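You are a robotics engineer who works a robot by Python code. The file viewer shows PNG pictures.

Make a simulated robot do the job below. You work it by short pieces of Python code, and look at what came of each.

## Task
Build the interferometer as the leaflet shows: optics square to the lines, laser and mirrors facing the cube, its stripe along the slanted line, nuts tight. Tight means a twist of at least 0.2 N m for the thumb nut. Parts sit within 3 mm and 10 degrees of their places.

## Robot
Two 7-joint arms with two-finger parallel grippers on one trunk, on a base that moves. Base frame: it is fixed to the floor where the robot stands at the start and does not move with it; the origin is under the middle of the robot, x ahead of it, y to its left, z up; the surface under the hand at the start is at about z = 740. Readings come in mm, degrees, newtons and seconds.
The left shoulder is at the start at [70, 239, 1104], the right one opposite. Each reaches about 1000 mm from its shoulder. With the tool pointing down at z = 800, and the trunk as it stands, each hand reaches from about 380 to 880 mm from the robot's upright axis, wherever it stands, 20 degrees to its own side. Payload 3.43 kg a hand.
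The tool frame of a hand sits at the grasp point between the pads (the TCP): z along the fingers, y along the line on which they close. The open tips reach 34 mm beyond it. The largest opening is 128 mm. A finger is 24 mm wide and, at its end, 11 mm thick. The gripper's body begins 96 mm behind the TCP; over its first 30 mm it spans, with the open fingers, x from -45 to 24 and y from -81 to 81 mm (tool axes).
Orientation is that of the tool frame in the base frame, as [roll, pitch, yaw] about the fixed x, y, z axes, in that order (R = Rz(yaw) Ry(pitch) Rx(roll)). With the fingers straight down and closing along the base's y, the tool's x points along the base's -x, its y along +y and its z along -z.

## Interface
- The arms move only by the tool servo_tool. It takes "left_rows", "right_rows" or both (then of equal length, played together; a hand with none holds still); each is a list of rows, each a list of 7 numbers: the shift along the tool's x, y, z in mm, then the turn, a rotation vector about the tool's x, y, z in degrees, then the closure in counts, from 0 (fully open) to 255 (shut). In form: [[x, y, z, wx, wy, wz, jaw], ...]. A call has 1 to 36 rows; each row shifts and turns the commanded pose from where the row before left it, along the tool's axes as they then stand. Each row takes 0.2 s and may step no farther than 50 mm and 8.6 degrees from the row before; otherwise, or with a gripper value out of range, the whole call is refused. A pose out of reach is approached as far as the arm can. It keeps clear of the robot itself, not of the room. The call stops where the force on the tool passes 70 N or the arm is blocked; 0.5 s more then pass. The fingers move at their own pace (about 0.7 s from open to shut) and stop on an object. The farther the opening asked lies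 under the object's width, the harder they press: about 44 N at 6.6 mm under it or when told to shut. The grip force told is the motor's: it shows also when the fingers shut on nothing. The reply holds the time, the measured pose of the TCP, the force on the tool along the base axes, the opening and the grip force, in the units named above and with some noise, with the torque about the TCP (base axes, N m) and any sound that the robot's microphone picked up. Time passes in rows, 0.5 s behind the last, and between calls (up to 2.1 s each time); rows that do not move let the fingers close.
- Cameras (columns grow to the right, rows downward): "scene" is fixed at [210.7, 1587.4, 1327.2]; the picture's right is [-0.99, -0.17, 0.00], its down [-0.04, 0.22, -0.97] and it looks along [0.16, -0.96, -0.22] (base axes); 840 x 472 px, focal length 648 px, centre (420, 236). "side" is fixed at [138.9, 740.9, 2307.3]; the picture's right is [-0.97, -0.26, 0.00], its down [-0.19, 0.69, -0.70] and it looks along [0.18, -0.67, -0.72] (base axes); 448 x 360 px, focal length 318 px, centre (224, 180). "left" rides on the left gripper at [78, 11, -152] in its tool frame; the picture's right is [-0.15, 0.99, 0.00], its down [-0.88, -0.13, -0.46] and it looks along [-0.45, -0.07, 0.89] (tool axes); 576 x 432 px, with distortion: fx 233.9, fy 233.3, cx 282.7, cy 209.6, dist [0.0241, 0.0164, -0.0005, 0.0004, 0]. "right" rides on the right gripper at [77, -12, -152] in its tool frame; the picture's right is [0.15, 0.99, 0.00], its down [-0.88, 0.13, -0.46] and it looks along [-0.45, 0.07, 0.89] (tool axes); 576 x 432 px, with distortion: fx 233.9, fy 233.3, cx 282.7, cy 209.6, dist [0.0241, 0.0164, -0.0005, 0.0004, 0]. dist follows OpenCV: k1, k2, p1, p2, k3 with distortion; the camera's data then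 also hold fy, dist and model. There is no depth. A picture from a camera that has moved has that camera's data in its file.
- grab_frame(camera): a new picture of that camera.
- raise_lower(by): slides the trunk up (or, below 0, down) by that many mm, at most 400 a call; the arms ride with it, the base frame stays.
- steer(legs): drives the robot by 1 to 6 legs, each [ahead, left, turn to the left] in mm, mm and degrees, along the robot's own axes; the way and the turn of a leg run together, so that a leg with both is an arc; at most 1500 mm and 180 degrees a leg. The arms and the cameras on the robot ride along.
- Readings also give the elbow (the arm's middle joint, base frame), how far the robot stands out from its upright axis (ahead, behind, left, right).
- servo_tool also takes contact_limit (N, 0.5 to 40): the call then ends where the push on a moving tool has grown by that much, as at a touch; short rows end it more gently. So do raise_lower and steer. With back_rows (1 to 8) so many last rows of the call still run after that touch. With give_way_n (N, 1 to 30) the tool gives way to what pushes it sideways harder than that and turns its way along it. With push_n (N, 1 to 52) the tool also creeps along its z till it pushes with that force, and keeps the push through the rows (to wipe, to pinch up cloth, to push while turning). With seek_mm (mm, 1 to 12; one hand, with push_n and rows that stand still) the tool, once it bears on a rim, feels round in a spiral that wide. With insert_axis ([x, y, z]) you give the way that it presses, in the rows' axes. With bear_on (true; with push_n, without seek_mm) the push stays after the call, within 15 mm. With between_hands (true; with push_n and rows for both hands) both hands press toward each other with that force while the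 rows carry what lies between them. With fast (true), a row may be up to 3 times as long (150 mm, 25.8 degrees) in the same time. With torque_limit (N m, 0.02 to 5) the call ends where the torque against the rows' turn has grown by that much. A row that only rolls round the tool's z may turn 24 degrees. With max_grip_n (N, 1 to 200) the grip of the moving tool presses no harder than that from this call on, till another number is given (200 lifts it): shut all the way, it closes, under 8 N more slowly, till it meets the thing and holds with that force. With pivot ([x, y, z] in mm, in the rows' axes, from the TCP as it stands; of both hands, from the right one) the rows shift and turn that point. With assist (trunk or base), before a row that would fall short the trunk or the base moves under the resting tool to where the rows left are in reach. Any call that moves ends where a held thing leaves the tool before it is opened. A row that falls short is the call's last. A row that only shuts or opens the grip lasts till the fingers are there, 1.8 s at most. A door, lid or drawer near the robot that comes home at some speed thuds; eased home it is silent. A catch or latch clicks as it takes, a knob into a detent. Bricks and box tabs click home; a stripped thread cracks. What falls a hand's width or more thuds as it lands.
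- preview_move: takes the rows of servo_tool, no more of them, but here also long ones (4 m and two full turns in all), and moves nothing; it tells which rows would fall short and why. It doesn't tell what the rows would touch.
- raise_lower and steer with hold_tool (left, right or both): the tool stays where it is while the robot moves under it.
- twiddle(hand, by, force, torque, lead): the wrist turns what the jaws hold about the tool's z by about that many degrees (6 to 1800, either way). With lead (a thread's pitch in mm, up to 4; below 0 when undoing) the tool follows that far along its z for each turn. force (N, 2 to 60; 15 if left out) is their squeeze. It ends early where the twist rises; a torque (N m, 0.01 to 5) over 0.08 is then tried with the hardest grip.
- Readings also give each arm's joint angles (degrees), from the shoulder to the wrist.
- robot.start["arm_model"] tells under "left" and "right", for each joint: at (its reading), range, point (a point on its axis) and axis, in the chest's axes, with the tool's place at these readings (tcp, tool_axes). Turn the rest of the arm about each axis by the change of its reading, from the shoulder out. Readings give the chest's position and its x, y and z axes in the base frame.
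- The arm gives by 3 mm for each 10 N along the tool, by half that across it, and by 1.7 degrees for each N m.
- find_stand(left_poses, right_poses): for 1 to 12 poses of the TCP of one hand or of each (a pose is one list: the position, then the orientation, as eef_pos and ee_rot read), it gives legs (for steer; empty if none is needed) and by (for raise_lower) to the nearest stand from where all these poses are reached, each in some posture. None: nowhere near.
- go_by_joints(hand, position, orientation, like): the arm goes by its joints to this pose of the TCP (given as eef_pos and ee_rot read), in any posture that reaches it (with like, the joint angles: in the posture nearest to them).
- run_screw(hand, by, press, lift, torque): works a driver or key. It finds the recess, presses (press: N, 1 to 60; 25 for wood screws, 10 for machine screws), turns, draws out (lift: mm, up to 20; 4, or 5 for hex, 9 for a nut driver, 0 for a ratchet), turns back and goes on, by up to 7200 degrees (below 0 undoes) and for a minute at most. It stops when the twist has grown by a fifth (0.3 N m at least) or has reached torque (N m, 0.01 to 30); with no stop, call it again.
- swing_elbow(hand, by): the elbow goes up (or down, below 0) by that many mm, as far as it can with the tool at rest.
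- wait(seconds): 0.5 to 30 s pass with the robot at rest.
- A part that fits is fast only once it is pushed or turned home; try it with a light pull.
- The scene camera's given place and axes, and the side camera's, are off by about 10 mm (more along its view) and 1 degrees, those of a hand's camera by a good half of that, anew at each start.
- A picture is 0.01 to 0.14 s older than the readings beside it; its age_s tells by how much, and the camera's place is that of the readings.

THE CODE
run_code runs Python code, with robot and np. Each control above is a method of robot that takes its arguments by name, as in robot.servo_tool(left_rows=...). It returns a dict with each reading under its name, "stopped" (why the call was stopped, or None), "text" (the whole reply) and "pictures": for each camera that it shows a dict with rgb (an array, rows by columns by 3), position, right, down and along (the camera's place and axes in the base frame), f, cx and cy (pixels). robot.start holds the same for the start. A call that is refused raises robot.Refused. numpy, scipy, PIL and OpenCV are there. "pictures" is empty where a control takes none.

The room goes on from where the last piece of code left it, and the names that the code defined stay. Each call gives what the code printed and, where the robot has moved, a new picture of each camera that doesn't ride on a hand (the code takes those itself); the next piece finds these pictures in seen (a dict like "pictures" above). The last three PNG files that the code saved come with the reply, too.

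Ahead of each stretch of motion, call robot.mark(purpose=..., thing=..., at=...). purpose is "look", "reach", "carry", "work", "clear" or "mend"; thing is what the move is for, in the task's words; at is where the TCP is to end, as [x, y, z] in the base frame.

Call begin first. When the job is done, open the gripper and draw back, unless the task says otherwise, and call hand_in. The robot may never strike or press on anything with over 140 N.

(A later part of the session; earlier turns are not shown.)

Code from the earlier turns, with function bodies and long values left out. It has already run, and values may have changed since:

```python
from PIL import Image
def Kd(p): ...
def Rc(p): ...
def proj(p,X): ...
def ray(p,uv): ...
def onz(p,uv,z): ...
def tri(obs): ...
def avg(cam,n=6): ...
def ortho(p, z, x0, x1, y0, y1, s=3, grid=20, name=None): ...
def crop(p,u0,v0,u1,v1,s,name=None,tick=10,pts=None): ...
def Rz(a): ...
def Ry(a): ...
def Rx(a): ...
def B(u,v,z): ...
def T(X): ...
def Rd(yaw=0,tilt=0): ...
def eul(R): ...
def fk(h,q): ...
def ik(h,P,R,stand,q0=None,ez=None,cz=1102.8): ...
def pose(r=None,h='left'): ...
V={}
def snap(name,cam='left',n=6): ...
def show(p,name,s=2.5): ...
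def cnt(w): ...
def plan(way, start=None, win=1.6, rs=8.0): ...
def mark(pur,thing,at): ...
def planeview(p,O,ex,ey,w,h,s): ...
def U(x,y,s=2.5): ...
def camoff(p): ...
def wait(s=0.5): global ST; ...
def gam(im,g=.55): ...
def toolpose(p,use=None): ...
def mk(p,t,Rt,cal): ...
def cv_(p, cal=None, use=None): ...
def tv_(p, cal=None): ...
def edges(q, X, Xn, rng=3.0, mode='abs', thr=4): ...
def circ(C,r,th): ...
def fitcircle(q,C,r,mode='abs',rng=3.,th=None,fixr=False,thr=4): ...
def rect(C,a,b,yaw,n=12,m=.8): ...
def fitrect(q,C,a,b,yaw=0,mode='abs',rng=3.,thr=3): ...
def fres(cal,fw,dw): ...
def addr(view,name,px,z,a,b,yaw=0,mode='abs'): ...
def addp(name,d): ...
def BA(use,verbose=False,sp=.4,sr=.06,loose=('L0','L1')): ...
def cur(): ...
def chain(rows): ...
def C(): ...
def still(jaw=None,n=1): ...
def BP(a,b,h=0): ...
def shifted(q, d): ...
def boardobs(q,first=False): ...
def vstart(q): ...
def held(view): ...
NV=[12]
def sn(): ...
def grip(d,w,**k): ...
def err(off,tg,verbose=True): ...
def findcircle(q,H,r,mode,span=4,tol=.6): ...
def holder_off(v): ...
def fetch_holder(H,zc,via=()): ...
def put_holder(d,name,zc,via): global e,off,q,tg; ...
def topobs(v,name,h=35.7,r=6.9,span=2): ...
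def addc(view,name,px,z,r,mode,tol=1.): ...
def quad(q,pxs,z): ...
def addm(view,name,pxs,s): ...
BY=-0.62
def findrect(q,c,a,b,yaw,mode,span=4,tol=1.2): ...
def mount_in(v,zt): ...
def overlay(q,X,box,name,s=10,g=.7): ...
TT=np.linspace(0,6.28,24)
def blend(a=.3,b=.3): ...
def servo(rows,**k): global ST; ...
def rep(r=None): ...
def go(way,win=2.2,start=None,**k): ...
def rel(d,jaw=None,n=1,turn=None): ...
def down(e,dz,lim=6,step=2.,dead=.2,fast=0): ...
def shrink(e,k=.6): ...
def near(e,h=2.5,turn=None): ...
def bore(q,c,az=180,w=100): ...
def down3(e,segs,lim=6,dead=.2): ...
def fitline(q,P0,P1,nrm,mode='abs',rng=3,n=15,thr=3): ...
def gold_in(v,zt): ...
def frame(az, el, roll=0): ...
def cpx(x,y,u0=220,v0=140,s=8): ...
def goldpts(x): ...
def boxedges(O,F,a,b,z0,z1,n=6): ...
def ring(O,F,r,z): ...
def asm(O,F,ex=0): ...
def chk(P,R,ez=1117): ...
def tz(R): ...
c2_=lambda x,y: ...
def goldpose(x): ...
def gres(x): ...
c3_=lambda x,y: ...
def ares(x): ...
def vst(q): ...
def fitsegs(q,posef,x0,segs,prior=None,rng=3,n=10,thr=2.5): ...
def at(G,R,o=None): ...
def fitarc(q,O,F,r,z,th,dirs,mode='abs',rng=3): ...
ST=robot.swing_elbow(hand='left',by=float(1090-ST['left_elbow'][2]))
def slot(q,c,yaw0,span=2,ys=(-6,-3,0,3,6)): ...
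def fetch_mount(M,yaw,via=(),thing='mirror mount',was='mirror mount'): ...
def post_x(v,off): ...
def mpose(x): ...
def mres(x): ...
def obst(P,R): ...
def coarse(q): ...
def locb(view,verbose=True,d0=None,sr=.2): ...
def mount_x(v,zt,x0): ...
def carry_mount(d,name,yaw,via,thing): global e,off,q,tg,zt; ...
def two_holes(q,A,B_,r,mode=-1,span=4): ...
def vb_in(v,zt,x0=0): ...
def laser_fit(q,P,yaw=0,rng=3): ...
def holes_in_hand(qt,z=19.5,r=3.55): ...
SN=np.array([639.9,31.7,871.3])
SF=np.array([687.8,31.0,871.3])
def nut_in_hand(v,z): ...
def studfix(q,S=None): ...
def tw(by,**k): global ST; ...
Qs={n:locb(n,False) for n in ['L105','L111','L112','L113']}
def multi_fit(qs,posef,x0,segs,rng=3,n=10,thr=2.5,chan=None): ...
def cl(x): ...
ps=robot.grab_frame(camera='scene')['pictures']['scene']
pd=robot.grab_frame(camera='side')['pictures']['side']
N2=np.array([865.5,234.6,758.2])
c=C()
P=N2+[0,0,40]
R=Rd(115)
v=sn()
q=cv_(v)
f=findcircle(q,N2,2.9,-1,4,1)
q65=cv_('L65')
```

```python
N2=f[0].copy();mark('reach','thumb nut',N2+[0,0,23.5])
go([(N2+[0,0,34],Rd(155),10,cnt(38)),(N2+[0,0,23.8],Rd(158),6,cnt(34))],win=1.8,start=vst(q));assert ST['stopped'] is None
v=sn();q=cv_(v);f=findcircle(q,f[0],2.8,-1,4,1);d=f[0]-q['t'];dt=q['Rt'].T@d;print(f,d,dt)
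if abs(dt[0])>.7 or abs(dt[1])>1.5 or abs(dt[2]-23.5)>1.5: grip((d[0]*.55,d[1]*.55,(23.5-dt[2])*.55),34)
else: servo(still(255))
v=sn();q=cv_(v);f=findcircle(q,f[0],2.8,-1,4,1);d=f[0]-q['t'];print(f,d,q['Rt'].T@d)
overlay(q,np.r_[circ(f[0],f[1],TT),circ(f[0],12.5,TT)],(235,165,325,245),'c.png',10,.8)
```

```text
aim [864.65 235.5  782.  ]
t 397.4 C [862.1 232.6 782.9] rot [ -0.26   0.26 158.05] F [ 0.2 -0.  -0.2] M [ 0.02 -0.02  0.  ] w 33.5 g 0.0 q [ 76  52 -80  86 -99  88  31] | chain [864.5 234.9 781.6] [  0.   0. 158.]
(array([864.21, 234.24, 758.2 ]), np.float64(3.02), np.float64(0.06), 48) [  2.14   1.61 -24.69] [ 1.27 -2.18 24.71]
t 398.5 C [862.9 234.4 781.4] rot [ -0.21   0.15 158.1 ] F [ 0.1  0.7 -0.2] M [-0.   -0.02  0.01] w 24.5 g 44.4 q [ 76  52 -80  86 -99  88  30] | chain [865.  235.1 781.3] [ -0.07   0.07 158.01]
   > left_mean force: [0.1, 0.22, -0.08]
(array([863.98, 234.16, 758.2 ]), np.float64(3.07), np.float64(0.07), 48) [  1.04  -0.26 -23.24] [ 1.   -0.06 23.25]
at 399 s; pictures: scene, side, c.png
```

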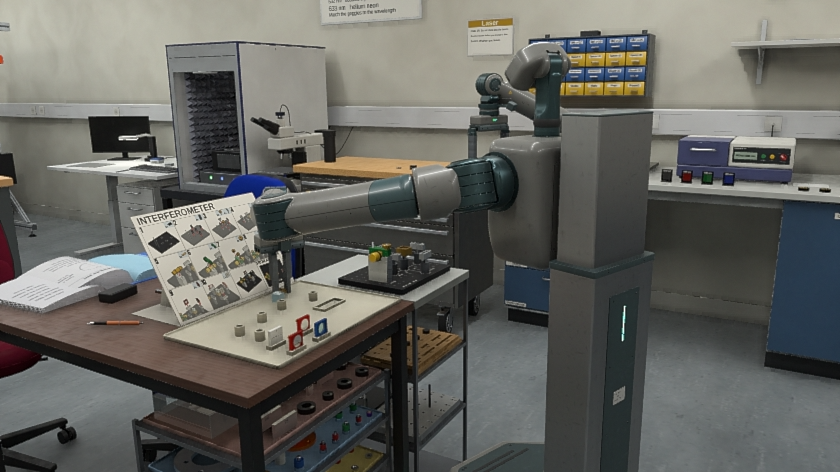

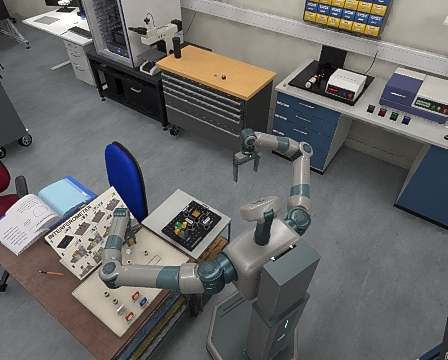

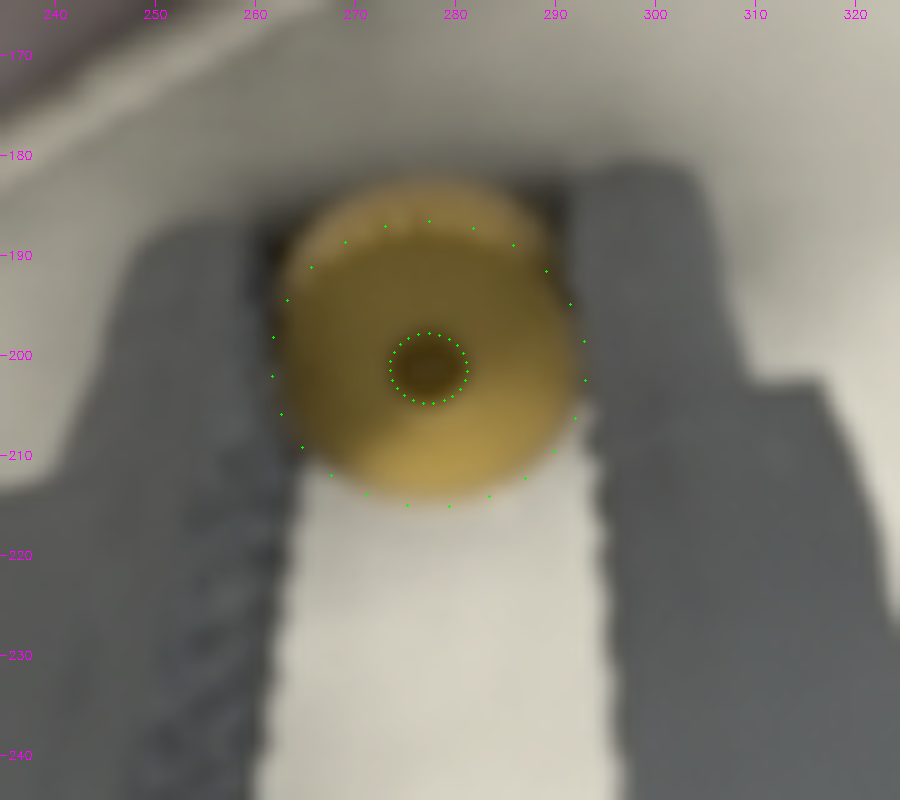

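```python
off=nut_in_hand(v,23.8);offb=off+[0,0,14.9];R=Rd(180);tg=np.array([687.7,30.6,871.3]);P=at(tg,R,offb);print(P)
mark('carry','thumb nut',P+[0,0,-11])
c=C()
go([(c+[0,0,20],None,11),(c+[-18,-14,50],None,20),((765,135,875),Rd(172),26),(P+[36,48,15],R,24),(P+[6,8,16],R,18),(P+[0,0,12],R,10)])
assert ST['stopped'] is None;print(T(ST['left_elbow']))
e,q=err(offb,tg);o2=nut_in_hand('L%d'%(NV[0]-1),23.8)
show(q,'cur.png',2)
if np.linalg.norm(o2-off)<.3:
    near(shrink(e),2.5);assert ST['stopped'] is None
    e,q=err(offb,tg)
    if np.linalg.norm(e[:2])<1.3:
        down3(shrink(e),[(e[2]+3,1.),(6,2),(6,1.2)],4,dead=.3)
        e,q=err(offb,tg);nut_in_hand('L%d'%(NV[0]-1),23.8)
overlay(q,np.r_[circ(SN,2.2,TT),circ(SF,2.2,TT)],(215,150,345,280),'c.png',7,.8)
```

```text
nut (array([ 0.75, -0.11, 23.8 ]), np.float64(3.08), np.float64(0.07), 48)
[686.95  30.49 910.  ]
aim [686.95  30.49 922.  ]
t 403.1 C [686.2  30.5 924.1] rot [  0.14   0.18 179.94] F [ 0.5 -0.   0. ] M [0.01 0.   0.  ] w 24.5 g 44.1 q [ 90  36 -81 111 -87  98  94] | chain [686.9  30.5 922. ] [  0.   0. 180.]
[ 678.02  368.7  1109.8 ]
locb L117 n 33 rms 0.08 d [ 2.21 -0.6  -0.75 -0.07  0.06 -0.05] tcp [688.44  29.93 923.37] rot [  0.21   0.13 179.89]
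err [ 1.57 -0.7  13.37]
nut (array([ 0.5 , -0.08, 23.8 ]), np.float64(2.7), np.float64(0.2), 48)
t 404.2 C [686.  30. 913.] rot [   0.22    0.15 -179.99] F [ 0.4  0.1 -0.2] M [ 0.03 -0.02  0.01] w 24.5 g 44.4 q [ 89  37 -81 112 -88  98  94] | chain [685.7  31.  911.8] [  0.03   0.05 179.98]
locb L118 n 30 rms 0.09 d [ 1.34  1.44 -0.74  0.07  0.1  -0.11] tcp [687.33  31.39 912.22] rot [  0.15   0.05 179.9 ]
err [0.41 0.8  2.22]
t 407.3 C [685.2  30.5 898.4] rot [  0.17   0.16 179.94] F [ 0.3 -0.7 -0.3] M [-0.   -0.04  0.04] w 24.5 g 44.6 q [ 88  37 -82 112 -90  97  94] | chain [685.6  30.3 894.4] [  0.08   0.07 179.99]
   > stopped in row 13 (left hand): the force on the tool changed by as much as was asked; the commanded pose now lies on the row's line, as far along as the tool got
locb L119 n 30 rms 0.08 d [ 2.14 -0.16  0.71  0.02  0.04 -0.07] tcp [687.31  30.36 899.06] rot [  0.15   0.11 179.86]
err [  0.43  -0.23 -10.94]
nut (array([ 1.13,  0.03, 23.8 ]), np.float64(3.36), np.float64(0.09), 48)
at 407 s; pictures: scene, side, cur.png, c.png
```

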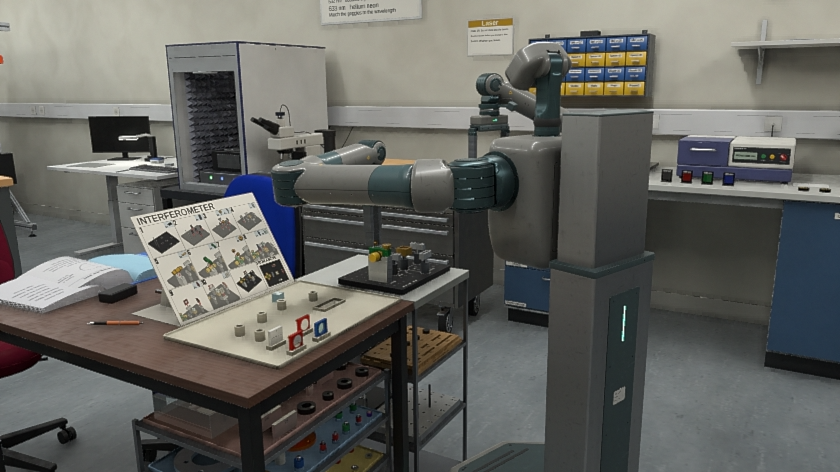

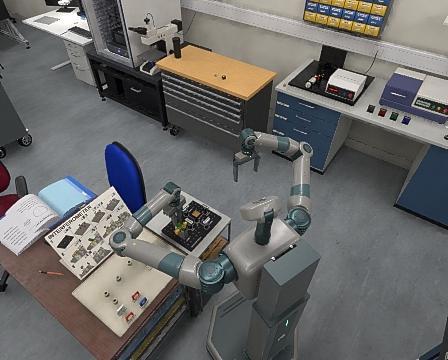

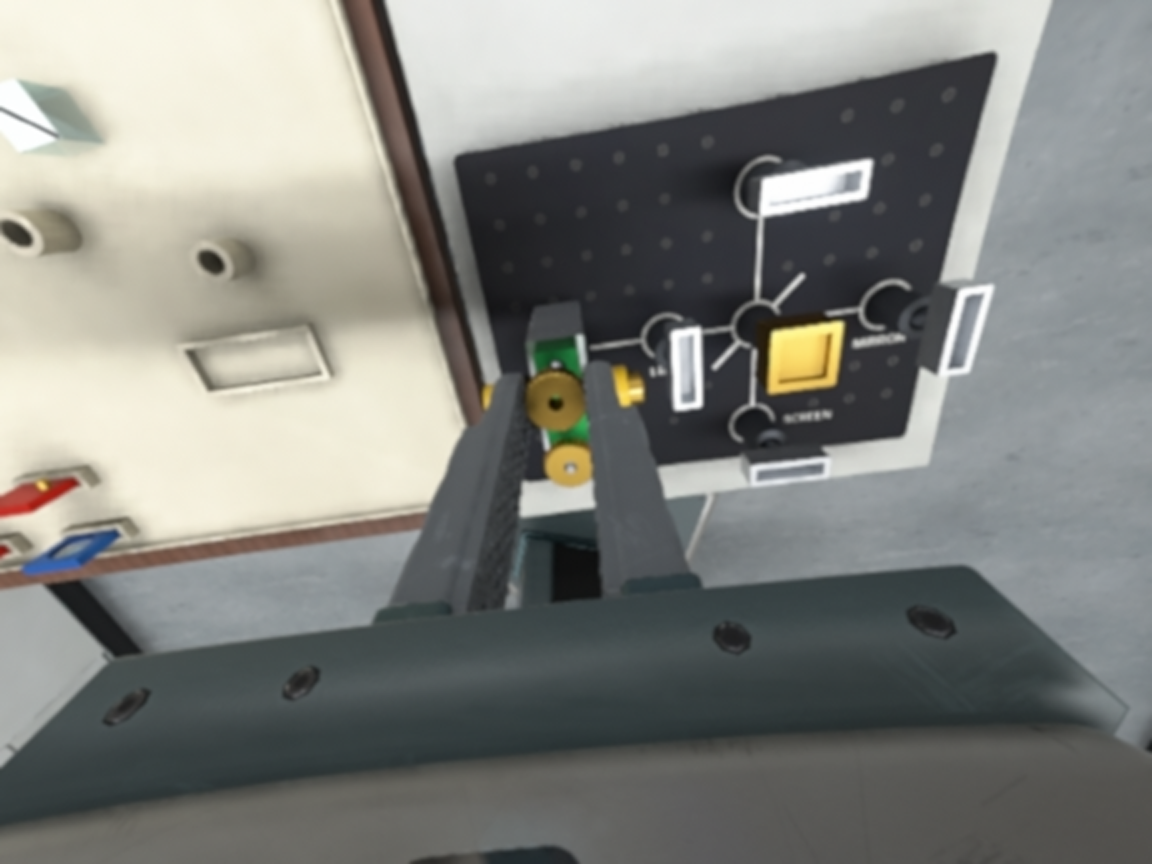

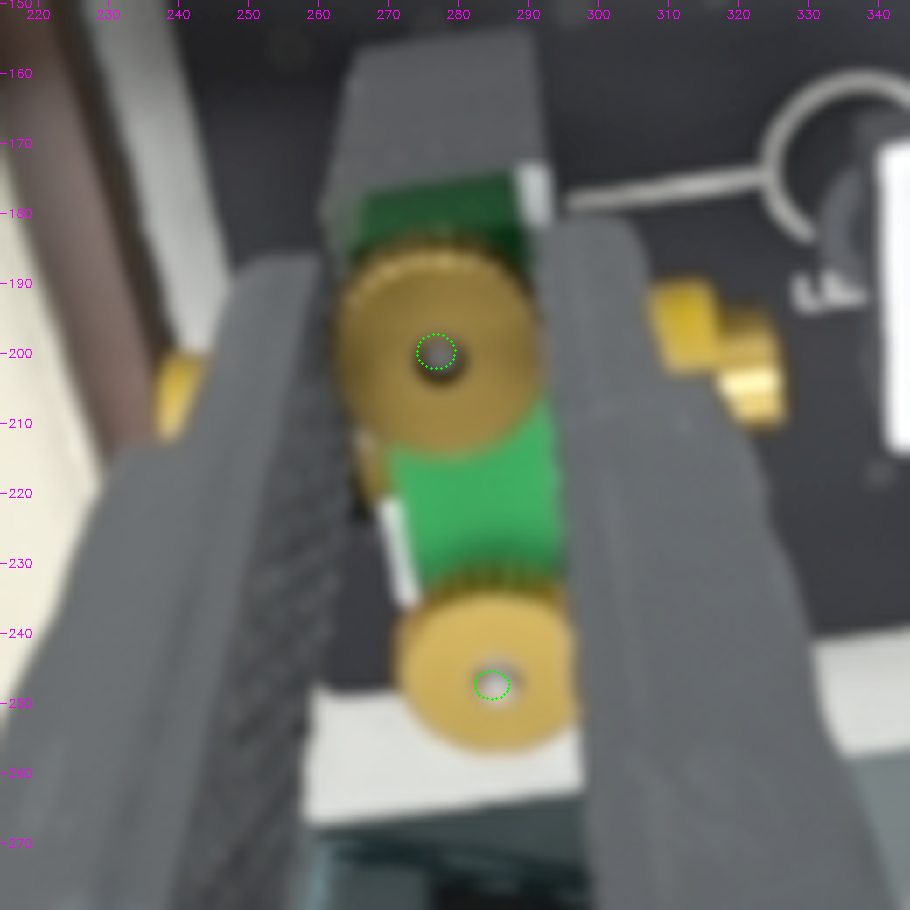

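```python
mark('work','thumb nut',C()+[0,0,-4.3])
tw(1800,force=15,torque=.35,lead=1.)
print(T(ST['left_elbow']))
e,q=err(offb,tg)
show(q,'cur.png',2);overlay(q,np.r_[circ(SN,2.2,TT),circ(SF,2.2,TT)],(200,130,360,270),'c.png',6,.8)
```

```text
t 466.8 C [688.9  30.3 894.9] rot [ -0.87  -0.12 -59.39] F [0.5 1.3 0.5] M [ 0.03 -0.02  0.02] w 39.1 g 0.1 q [  79   35  -71  111  -93  105 -146] | chain [688.9  30.3 894.9] [ -0.87  -0.12 -59.39]
   > left_mean force: [0.2, -0.04, 0.06]
   > fingers rolled: 1500.0
   > strokes: 9
[ 670.54  360.14 1043.9 ]
locb L120 n 17 rms 0.08 d [-0.9   1.02  0.22 -0.05 -0.02 -0.09] tcp [687.95  31.35 895.16] rot [ -0.88  -0.17 -59.48]
err [ -0.68   0.94 -14.83]
at 467 s; pictures: scene, side, cur.png, c.png
```

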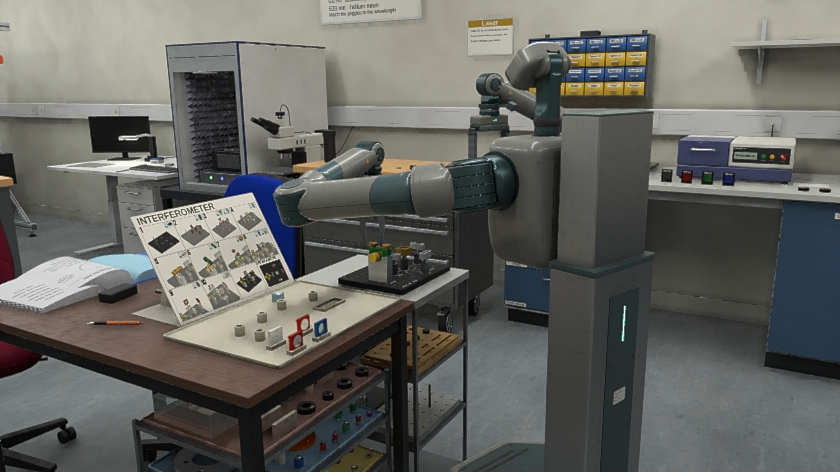

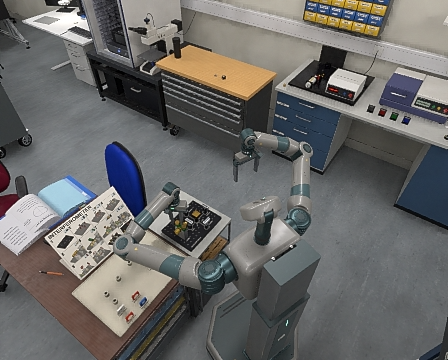

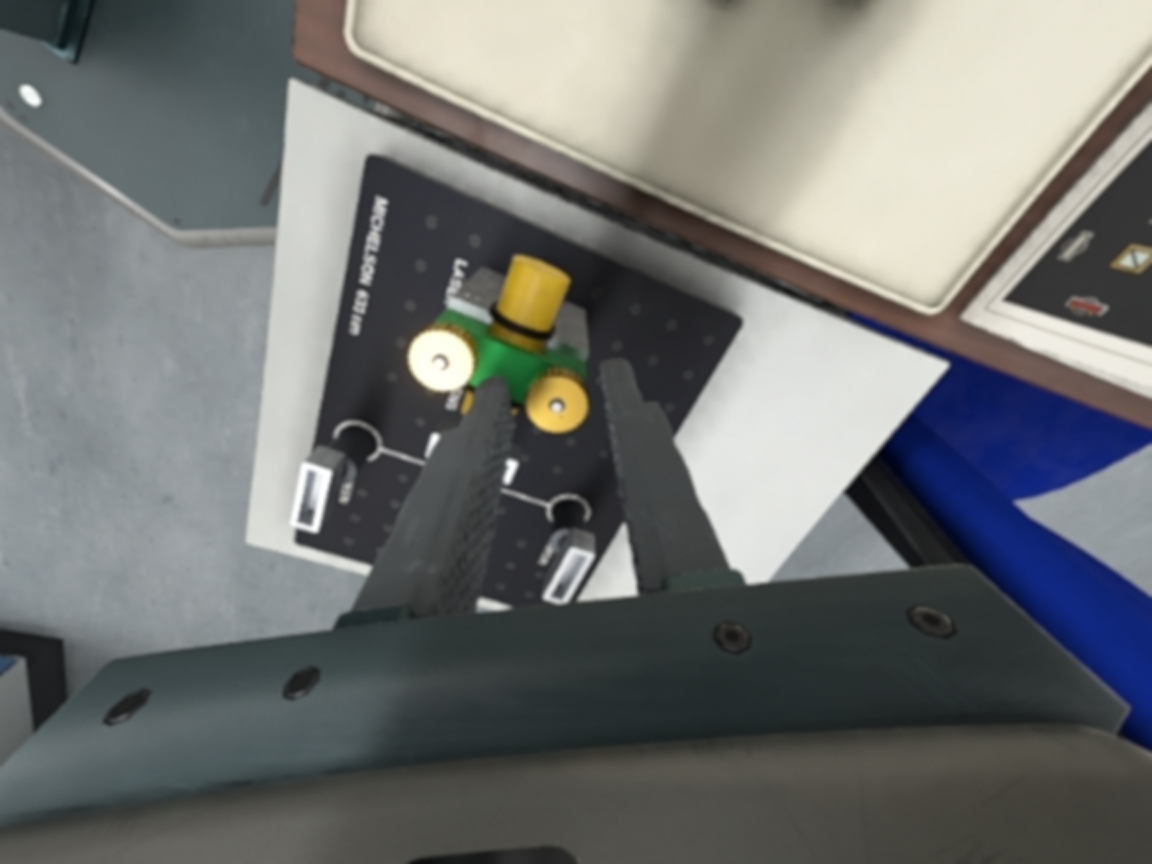

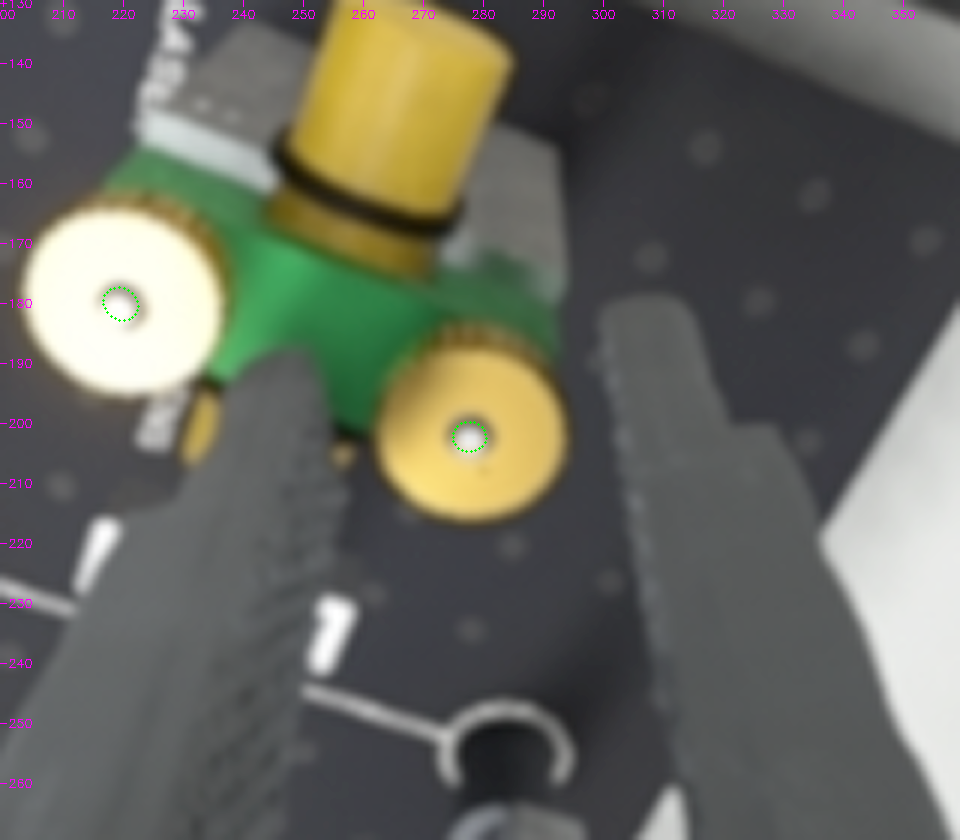

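```python
mark('work','thumb nut',C())
tw(360,force=15,torque=.35,lead=1.)
print(T(ST['left_elbow']))
e,q=err(offb,tg)
show(q,'cur.png',2);overlay(q,np.r_[circ(SN,2.2,TT),circ(SF,2.2,TT)],(200,130,360,270),'c.png',6,.8)
```

```text
t 494.2 C [688.9  32.1 894.3] rot [  0.43  -0.19 101.23] F [ 0.7 -0.4  0.7] M [-0.    0.01 -0.02] w 39.1 g 0.0 q [ 77  34 -67 111 -95 108  15] | chain [688.9  32.1 894.3] [  0.43  -0.19 101.23]
   > left_mean force: [0.06, -0.25, -0.15]
   > fingers rolled: 194.0
   > strokes: 5
   > stopped: the twist at the wrist rose to the torque asked for
[ 671.34  354.56 1031.5 ]
locb L121 n 27 rms 0.12 d [-0.87 -2.06  0.12  0.07 -0.06 -0.04] tcp [688.    30.02 894.4 ] rot [  0.35  -0.25 101.19]
err [  0.29  -1.18 -15.6 ]
at 494 s; pictures: scene, side, cur.png, c.png
```

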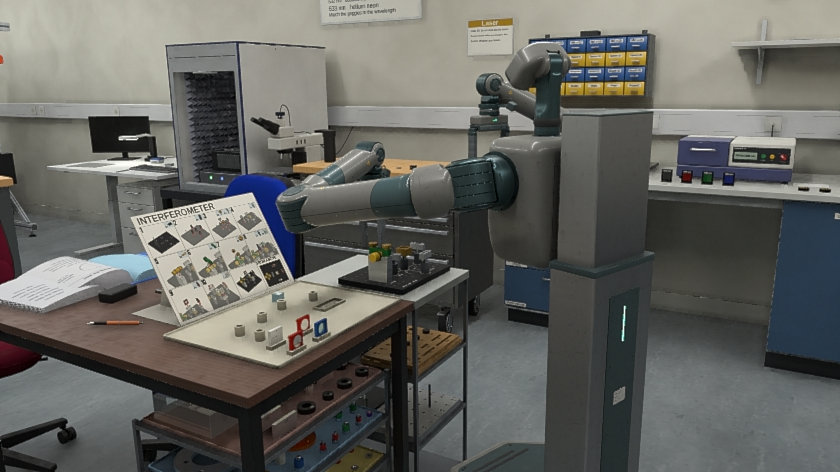

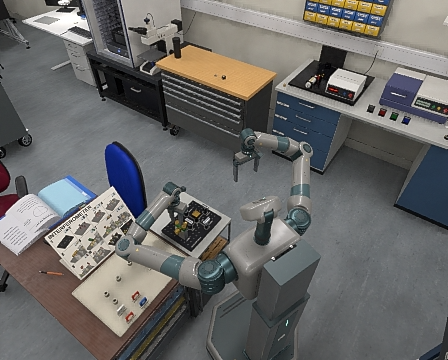

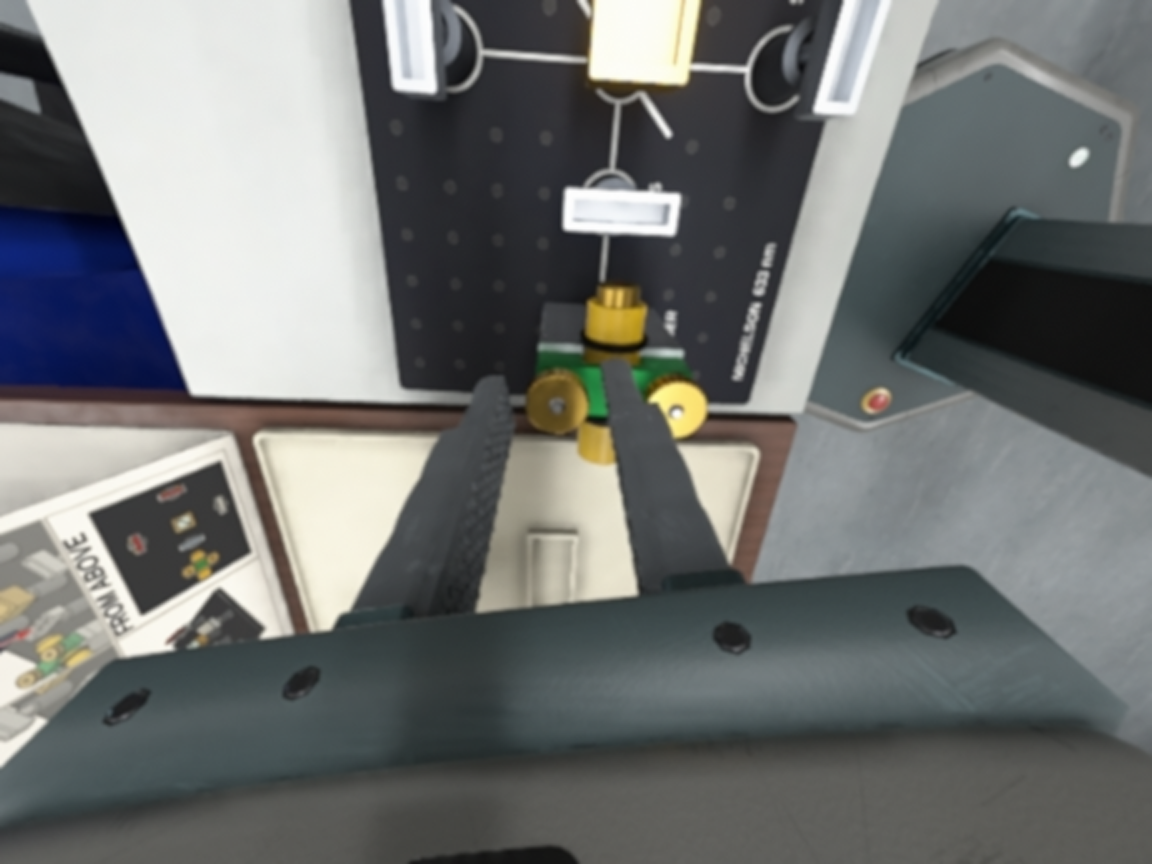

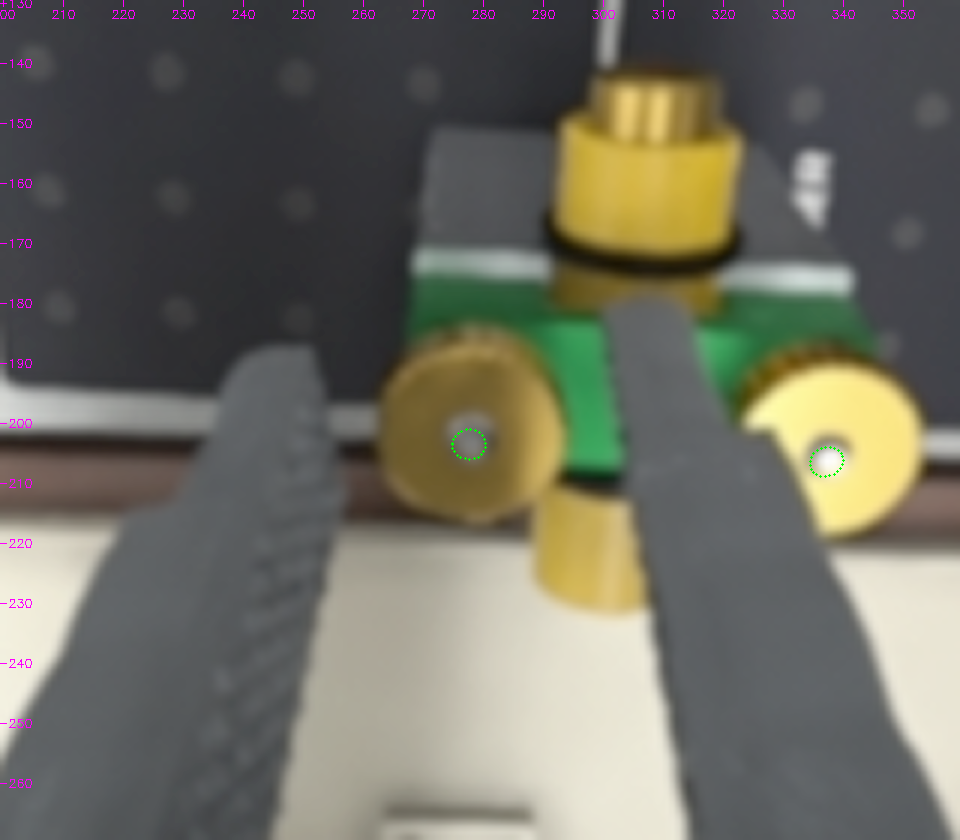

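```python
ims=[]
for n in V:
    if not n.startswith('L'): continue
    try: qq=cv_(n)
    except Exception as e_: continue
    uv=proj(qq,[590,470,770])[0]; d=np.array([590,470,770])-qq['position']
    if 10<uv[0]<566 and 10<uv[1]<290 and np.linalg.norm(d)<420: print(n,uv.round(),d.round(),'elev',np.degrees(np.arctan2(-d[2],np.hypot(d[0],d[1]))).round())
Image.fromarray(np.vstack([np.hstack([ortho(cv_(n),783,530,660,400,560,4,20) for n in r]) for r in (('L21','L33'),('L81','L106'))])).save('c.png')
```

```text
L21 [419.  58.] [  -3.   88. -180.] elev 64.0
L22 [427.  53.] [  -4.   89. -173.] elev 63.0
L81 [190.  83.] [ -12.  -63. -183.] elev 71.0
L82 [189.  84.] [ -12.  -63. -182.] elev 70.0
L106 [121. 224.] [ -52.  160. -171.] elev 45.0
L107 [108. 233.] [ -52.  161. -157.] elev 43.0
L108 [110. 232.] [ -52.  160. -157.] elev 43.0
at 494 s; pictures: c.png
```

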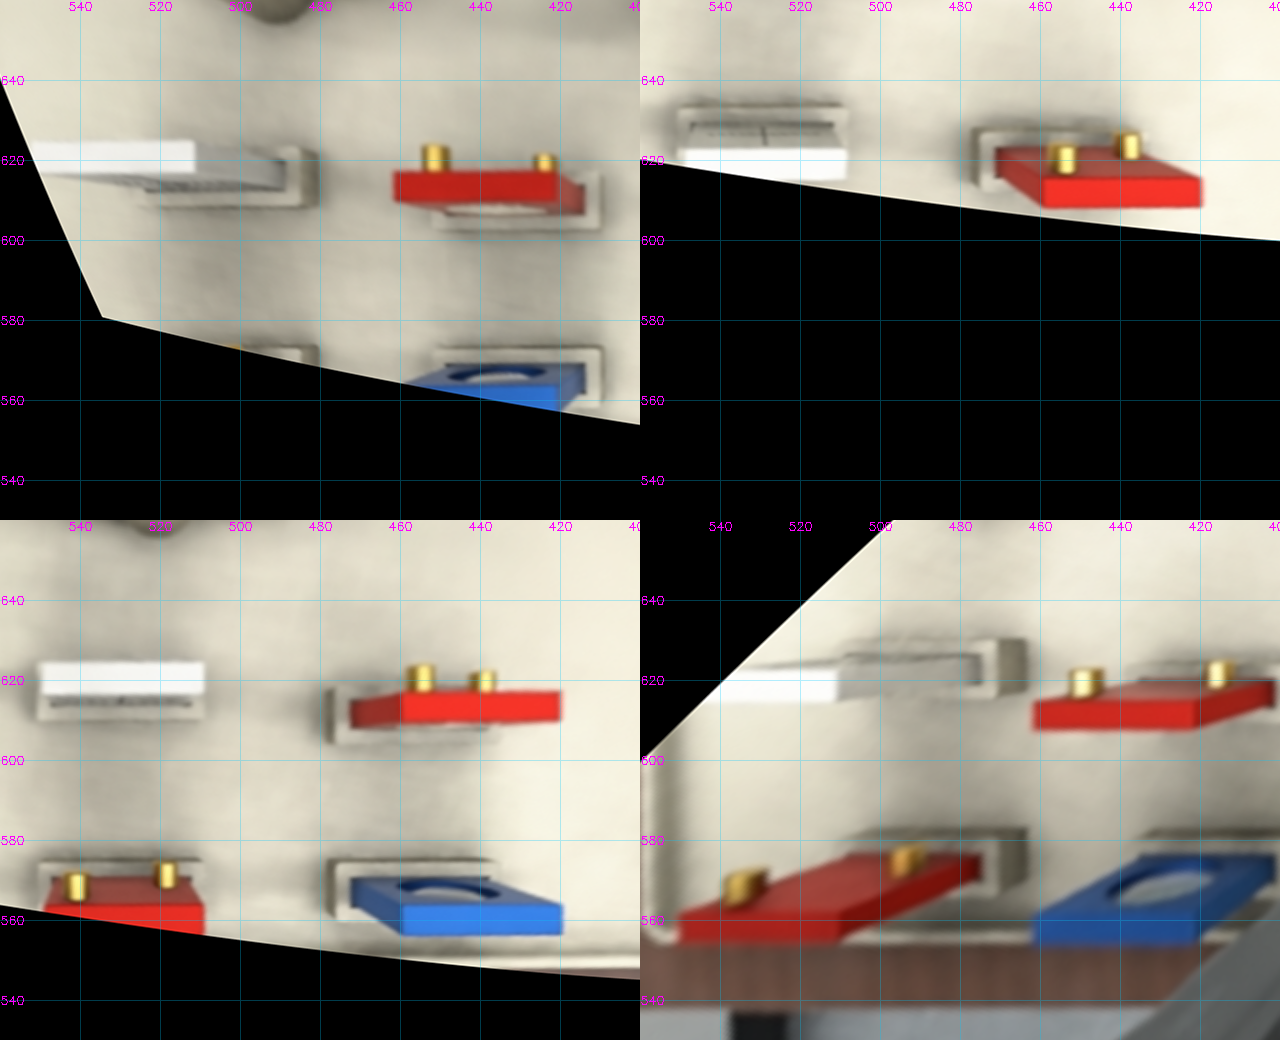

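```python
PL={'lens':np.array([559.5,440.3,784.]),'mA':np.array([612.7,440.5,784.]),'mB':np.array([559.5,529.7,784.]),'screen':np.array([620,529.7,784.])}
sl=slot(q,BP(0,60,65.8),90+BY);print(sl)
def plate_top(q,c,yaw=0,rng=3):
    segs=[((3.9,-17,0),(3.9,17,0)),((-3.9,-17,0),(-3.9,17,0)),((-2.5,19.9,0),(2.5,19.9,0)),((-2.5,-19.9,0),(2.5,-19.9,0))]
    x=fitsegs(q,lambda x:(np.array([x[0],x[1],c[2]]),Rz(x[2])),[c[0],c[1],yaw],segs,rng=rng,thr=1.5)
    return np.array([x[0],x[1],c[2]]),x[2]
c=C();P=PL['lens']+[0,0,41];R=Rd(180)
mark('reach','lens',P)
go([(c+[0,0,26],Rd(102),14,cnt(40)),(c+[-14,55,32],Rd(112),34,cnt(44)),(P+[10,-45,35],Rd(174),42,cnt(60)),(P,R,18,cnt(60))])
assert ST['stopped'] is None;print(T(ST['left_elbow']))
v=sn();q=cv_(v);W,yw=plate_top(q,PL['lens']);print(W-q['t'],yw)
show(q,'cur.png',2);overlay(q,boxedges(W,Rz(yw),3.9,19.9,0,-41),(235,155,325,225),'c.png',11,.8)
```

```text
(array([663.45, -38.36, 825.1 ]), array([ 8.69, 39.88, 89.48]), np.float64(0.1), array([12, 12, 12, 12]))
aim [559.5 440.3 825. ]
t 498.5 C [556.9 438.9 822.7] rot [   0.21   -0.26 -179.93] F [ 0.5 -0.1  0.2] M [-0.01  0.03  0.01] w 58.4 g 0.0 q [ 72 103 -84 138 -96  79  56] | chain [559.5 440.3 825. ] [   0.    0. -180.]
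[ 341.43  693.28 1128.2 ]
fit [558.15 440.23   0.5 ] res [-0.31  0.15  0.05 -0.04] [ 5 10 10 10]
[  1.27   1.38 -38.71] 0.5015249701148359
at 499 s; pictures: scene, side, cur.png, c.png
```

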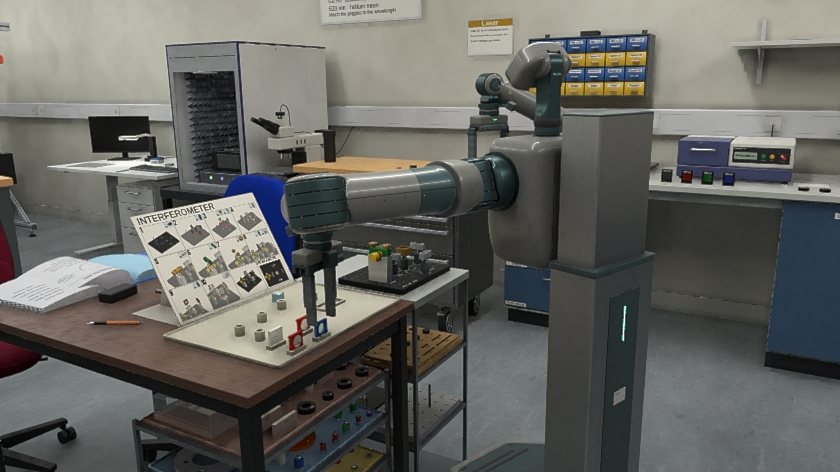

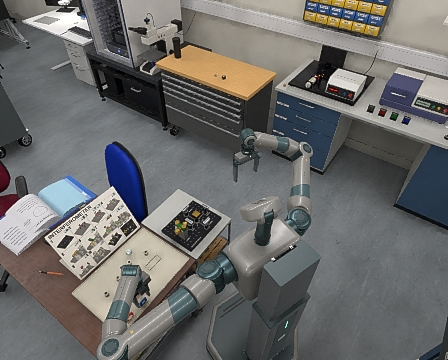

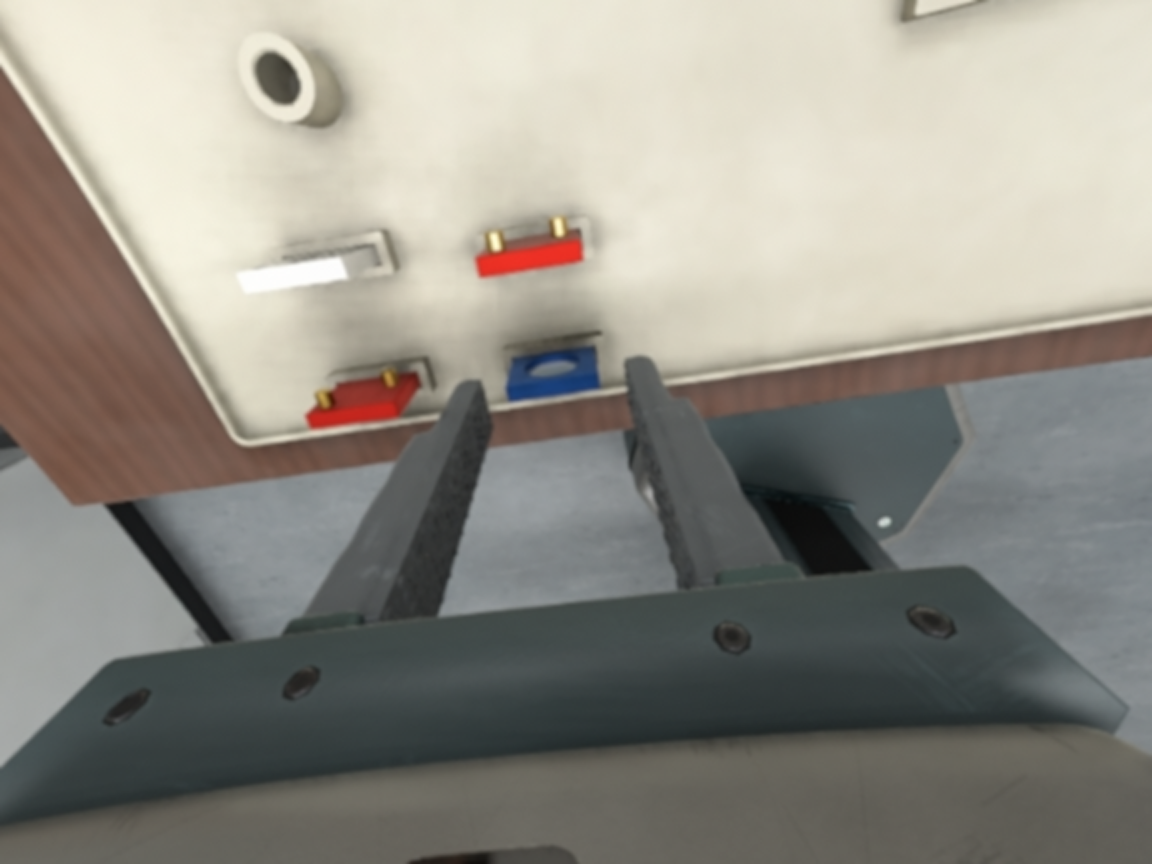

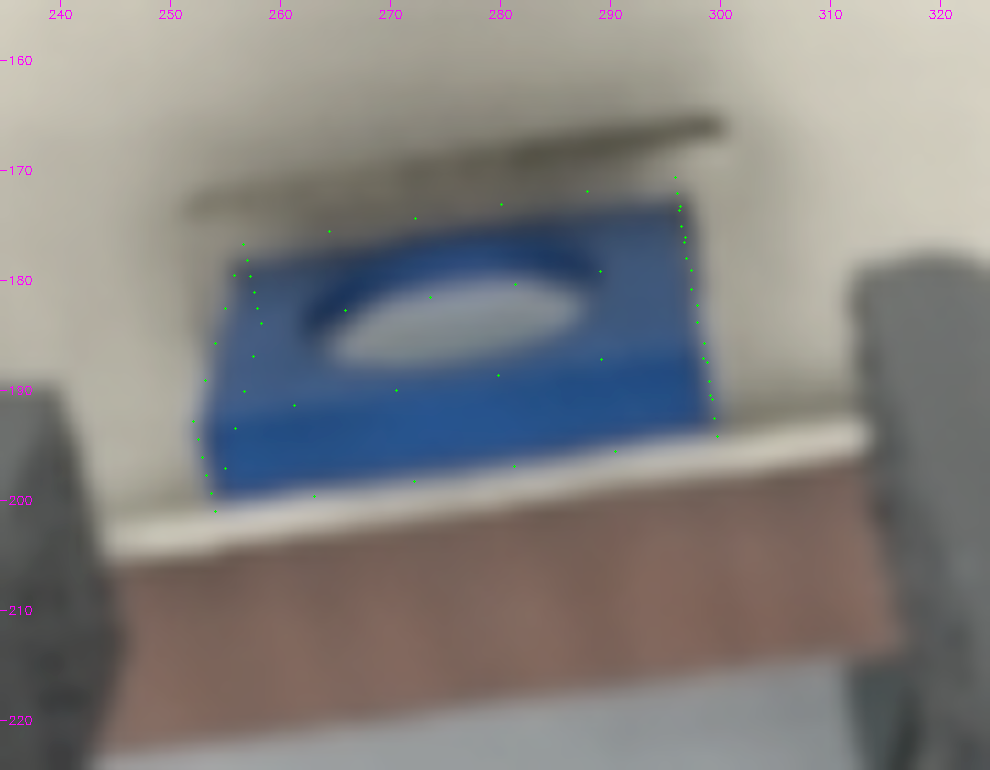

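```python
def pick_plate(name,W,q):
    d=W-q['t'];h=-d[2]-8.7;mark('reach',name,W+[0,0,8.7])
    servo(rel((d[0]*.55,d[1]*.55,-h*.3),cnt(56))+rel((0,0,-h*.36),cnt(52))+rel((0,0,-h*.24),cnt(49))+rel((0,0,-h*.1),cnt(47)));assert ST['stopped'] is None
    q=cv_(sn());W,yw=plate_top(q,W);d=W-q['t'];dt=q['Rt'].T@d;print(d,dt,yw)
    if abs(dt[1])>.8 or abs(dt[0])>2.5 or dt[2]<6.5: grip((d[0]*.55,d[1]*.55,(8.7-dt[2])*.55),47)
    else: servo(still(255))
    v=sn();q=cv_(v);W,yw=plate_top(q,W);print(q['Rt'].T@(W-q['t']),yw)
    overlay(q,boxedges(W,Rz(yw),3.9,19.9,0,-41),(235,170,325,240),'c.png',11,.8);return v,q,W
v,q,W=pick_plate('lens',W,q)
```

```text
t 500.0 C [556.7 440.8 795. ] rot [  0.03  -0.17 179.93] F [-0.2  0.9  0.4] M [-0.01 -0.01 -0.04] w 46.1 g 0.2 q [  69  102  -87  138 -100   75   57] | chain [559.4 440.6 794.3] [   0.05   -0.06 -179.98]
fit [556.97 441.11   0.46] res [ 0.14  0.   -0.36  0.29] [ 6 10 10 10]
[  0.3    0.27 -11.02] [ 0.33 -0.27 11.02] 0.4638923004708469
t 500.7 C [557.  440.4 794.3] rot [ -0.08  -0.13 179.99] F [-0.3  0.6  0.9] M [0.02 0.02 0.01] w 38.9 g 43.9 q [  69  102  -87  137 -100   75   57] | chain [558.6 440.7 794.5] [  0.05  -0.09 180.  ]
   > left_mean force: [0.14, 0.05, -0.14]
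fit [557.66 440.83   0.62] res [ 0.09 -0.01 -0.21  0.2 ] [ 6 10 10 10]
[ 0.7  -0.41 10.3 ] 0.6155069684353807
at 501 s; pictures: scene, side, c.png
```

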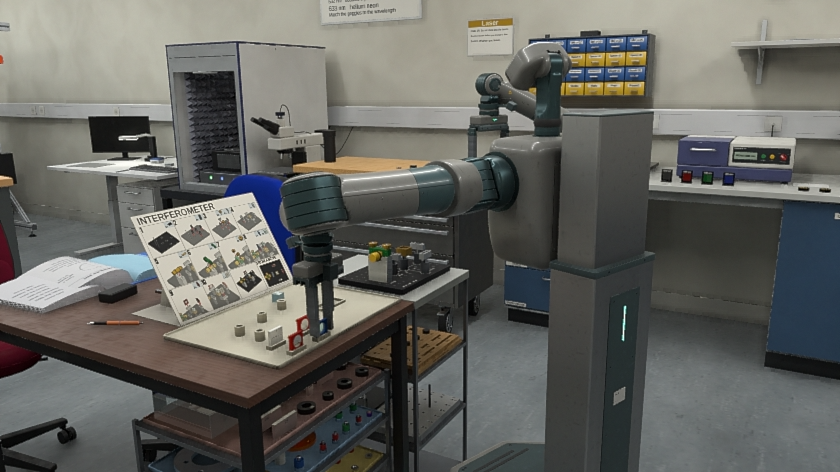

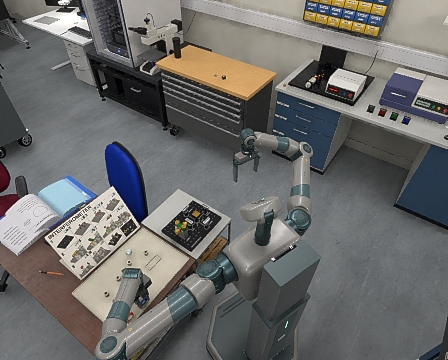

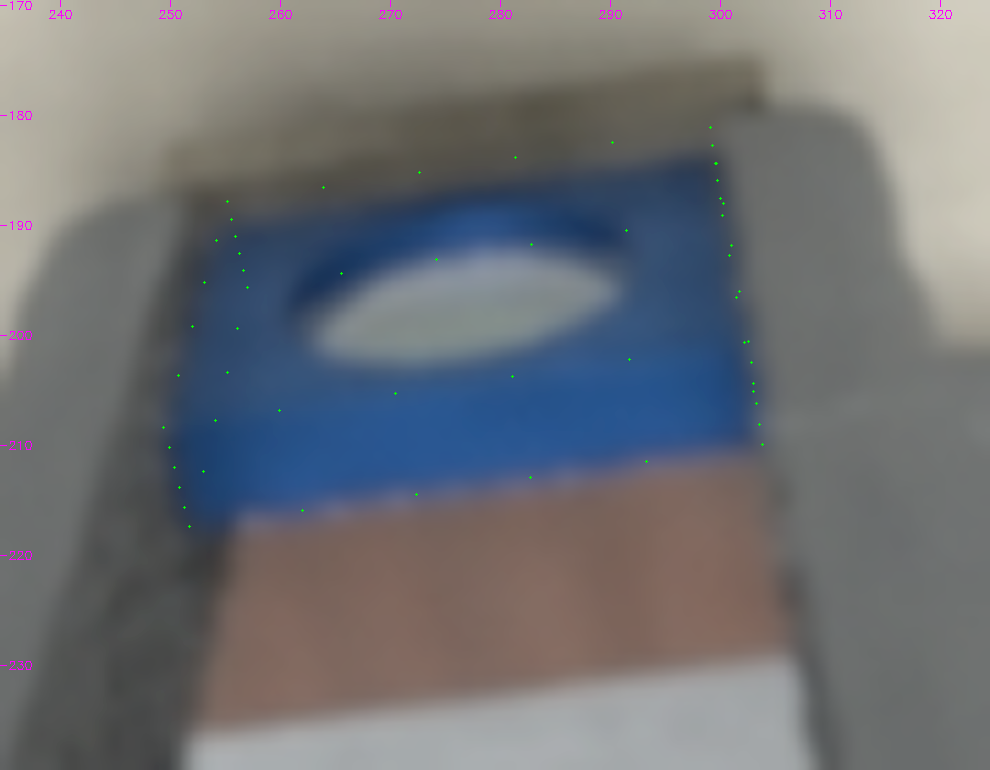

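```python
off=q['Rt'].T@(W-q['t']);offb=off+[0,0,41];vg=v
tg=np.array([663.3,-38.7,825.1]);R=Rd(89.45);P=at(tg,R,offb);print(P)
mark('carry','lens',P+[0,0,-10])
c=C()
go([(c+[0,0,20],None,9),(c+[3,-22,48],None,18),((600,300,865),Rd(150),26),((648,115,938),Rd(100),26),(P+[-2,48,63],R,22),(P+[0,8,52],R,16),(P+[0,0,27],R,11)])
assert ST['stopped'] is None;print(T(ST['left_elbow']))
e,q=err(offb,tg);vh='L%d'%(NV[0]-1)
sl=slot(q,tg,90+BY);print(sl)
show(q,'cur.png',2);overlay(q,np.r_[boxedges(q['t']+q['Rt']@off,q['Rt'],3.8,19.6,0,41),boxedges(tg,Rz(90+BY),4.2,20.15,0,0)],(235,155,325,230),'c.png',12,.8)
```

```text
[662.9 -38.  876.4]
aim [662.9 -38.  903.4]
t 507.7 C [663.9 -38.  904.7] rot [-0.15  0.25 89.83] F [-0.9 -0.1 -0.3] M [ 0.01  0.   -0.01] w 38.9 g 43.6 q [ 88  27 -82 108 -89  97  10] | chain [662.9 -38.  903.4] [-0.    0.   89.45]
[ 684.89  296.64 1098.1 ]
locb L125 n 33 rms 0.12 d [ 0.09 -1.96  1.09  0.1  -0.05 -0.06] tcp [664.01 -39.91 905.79] rot [-0.2   0.15 89.77]
err [ 1.29 -2.05 29.4 ]
(array([663.5 , -38.89, 825.1 ]), array([ 8.08, 39.6 , 89.75]), np.float64(0.26), array([ 0, 11, 12,  3]))
at 508 s; pictures: scene, side, cur.png, c.png
```

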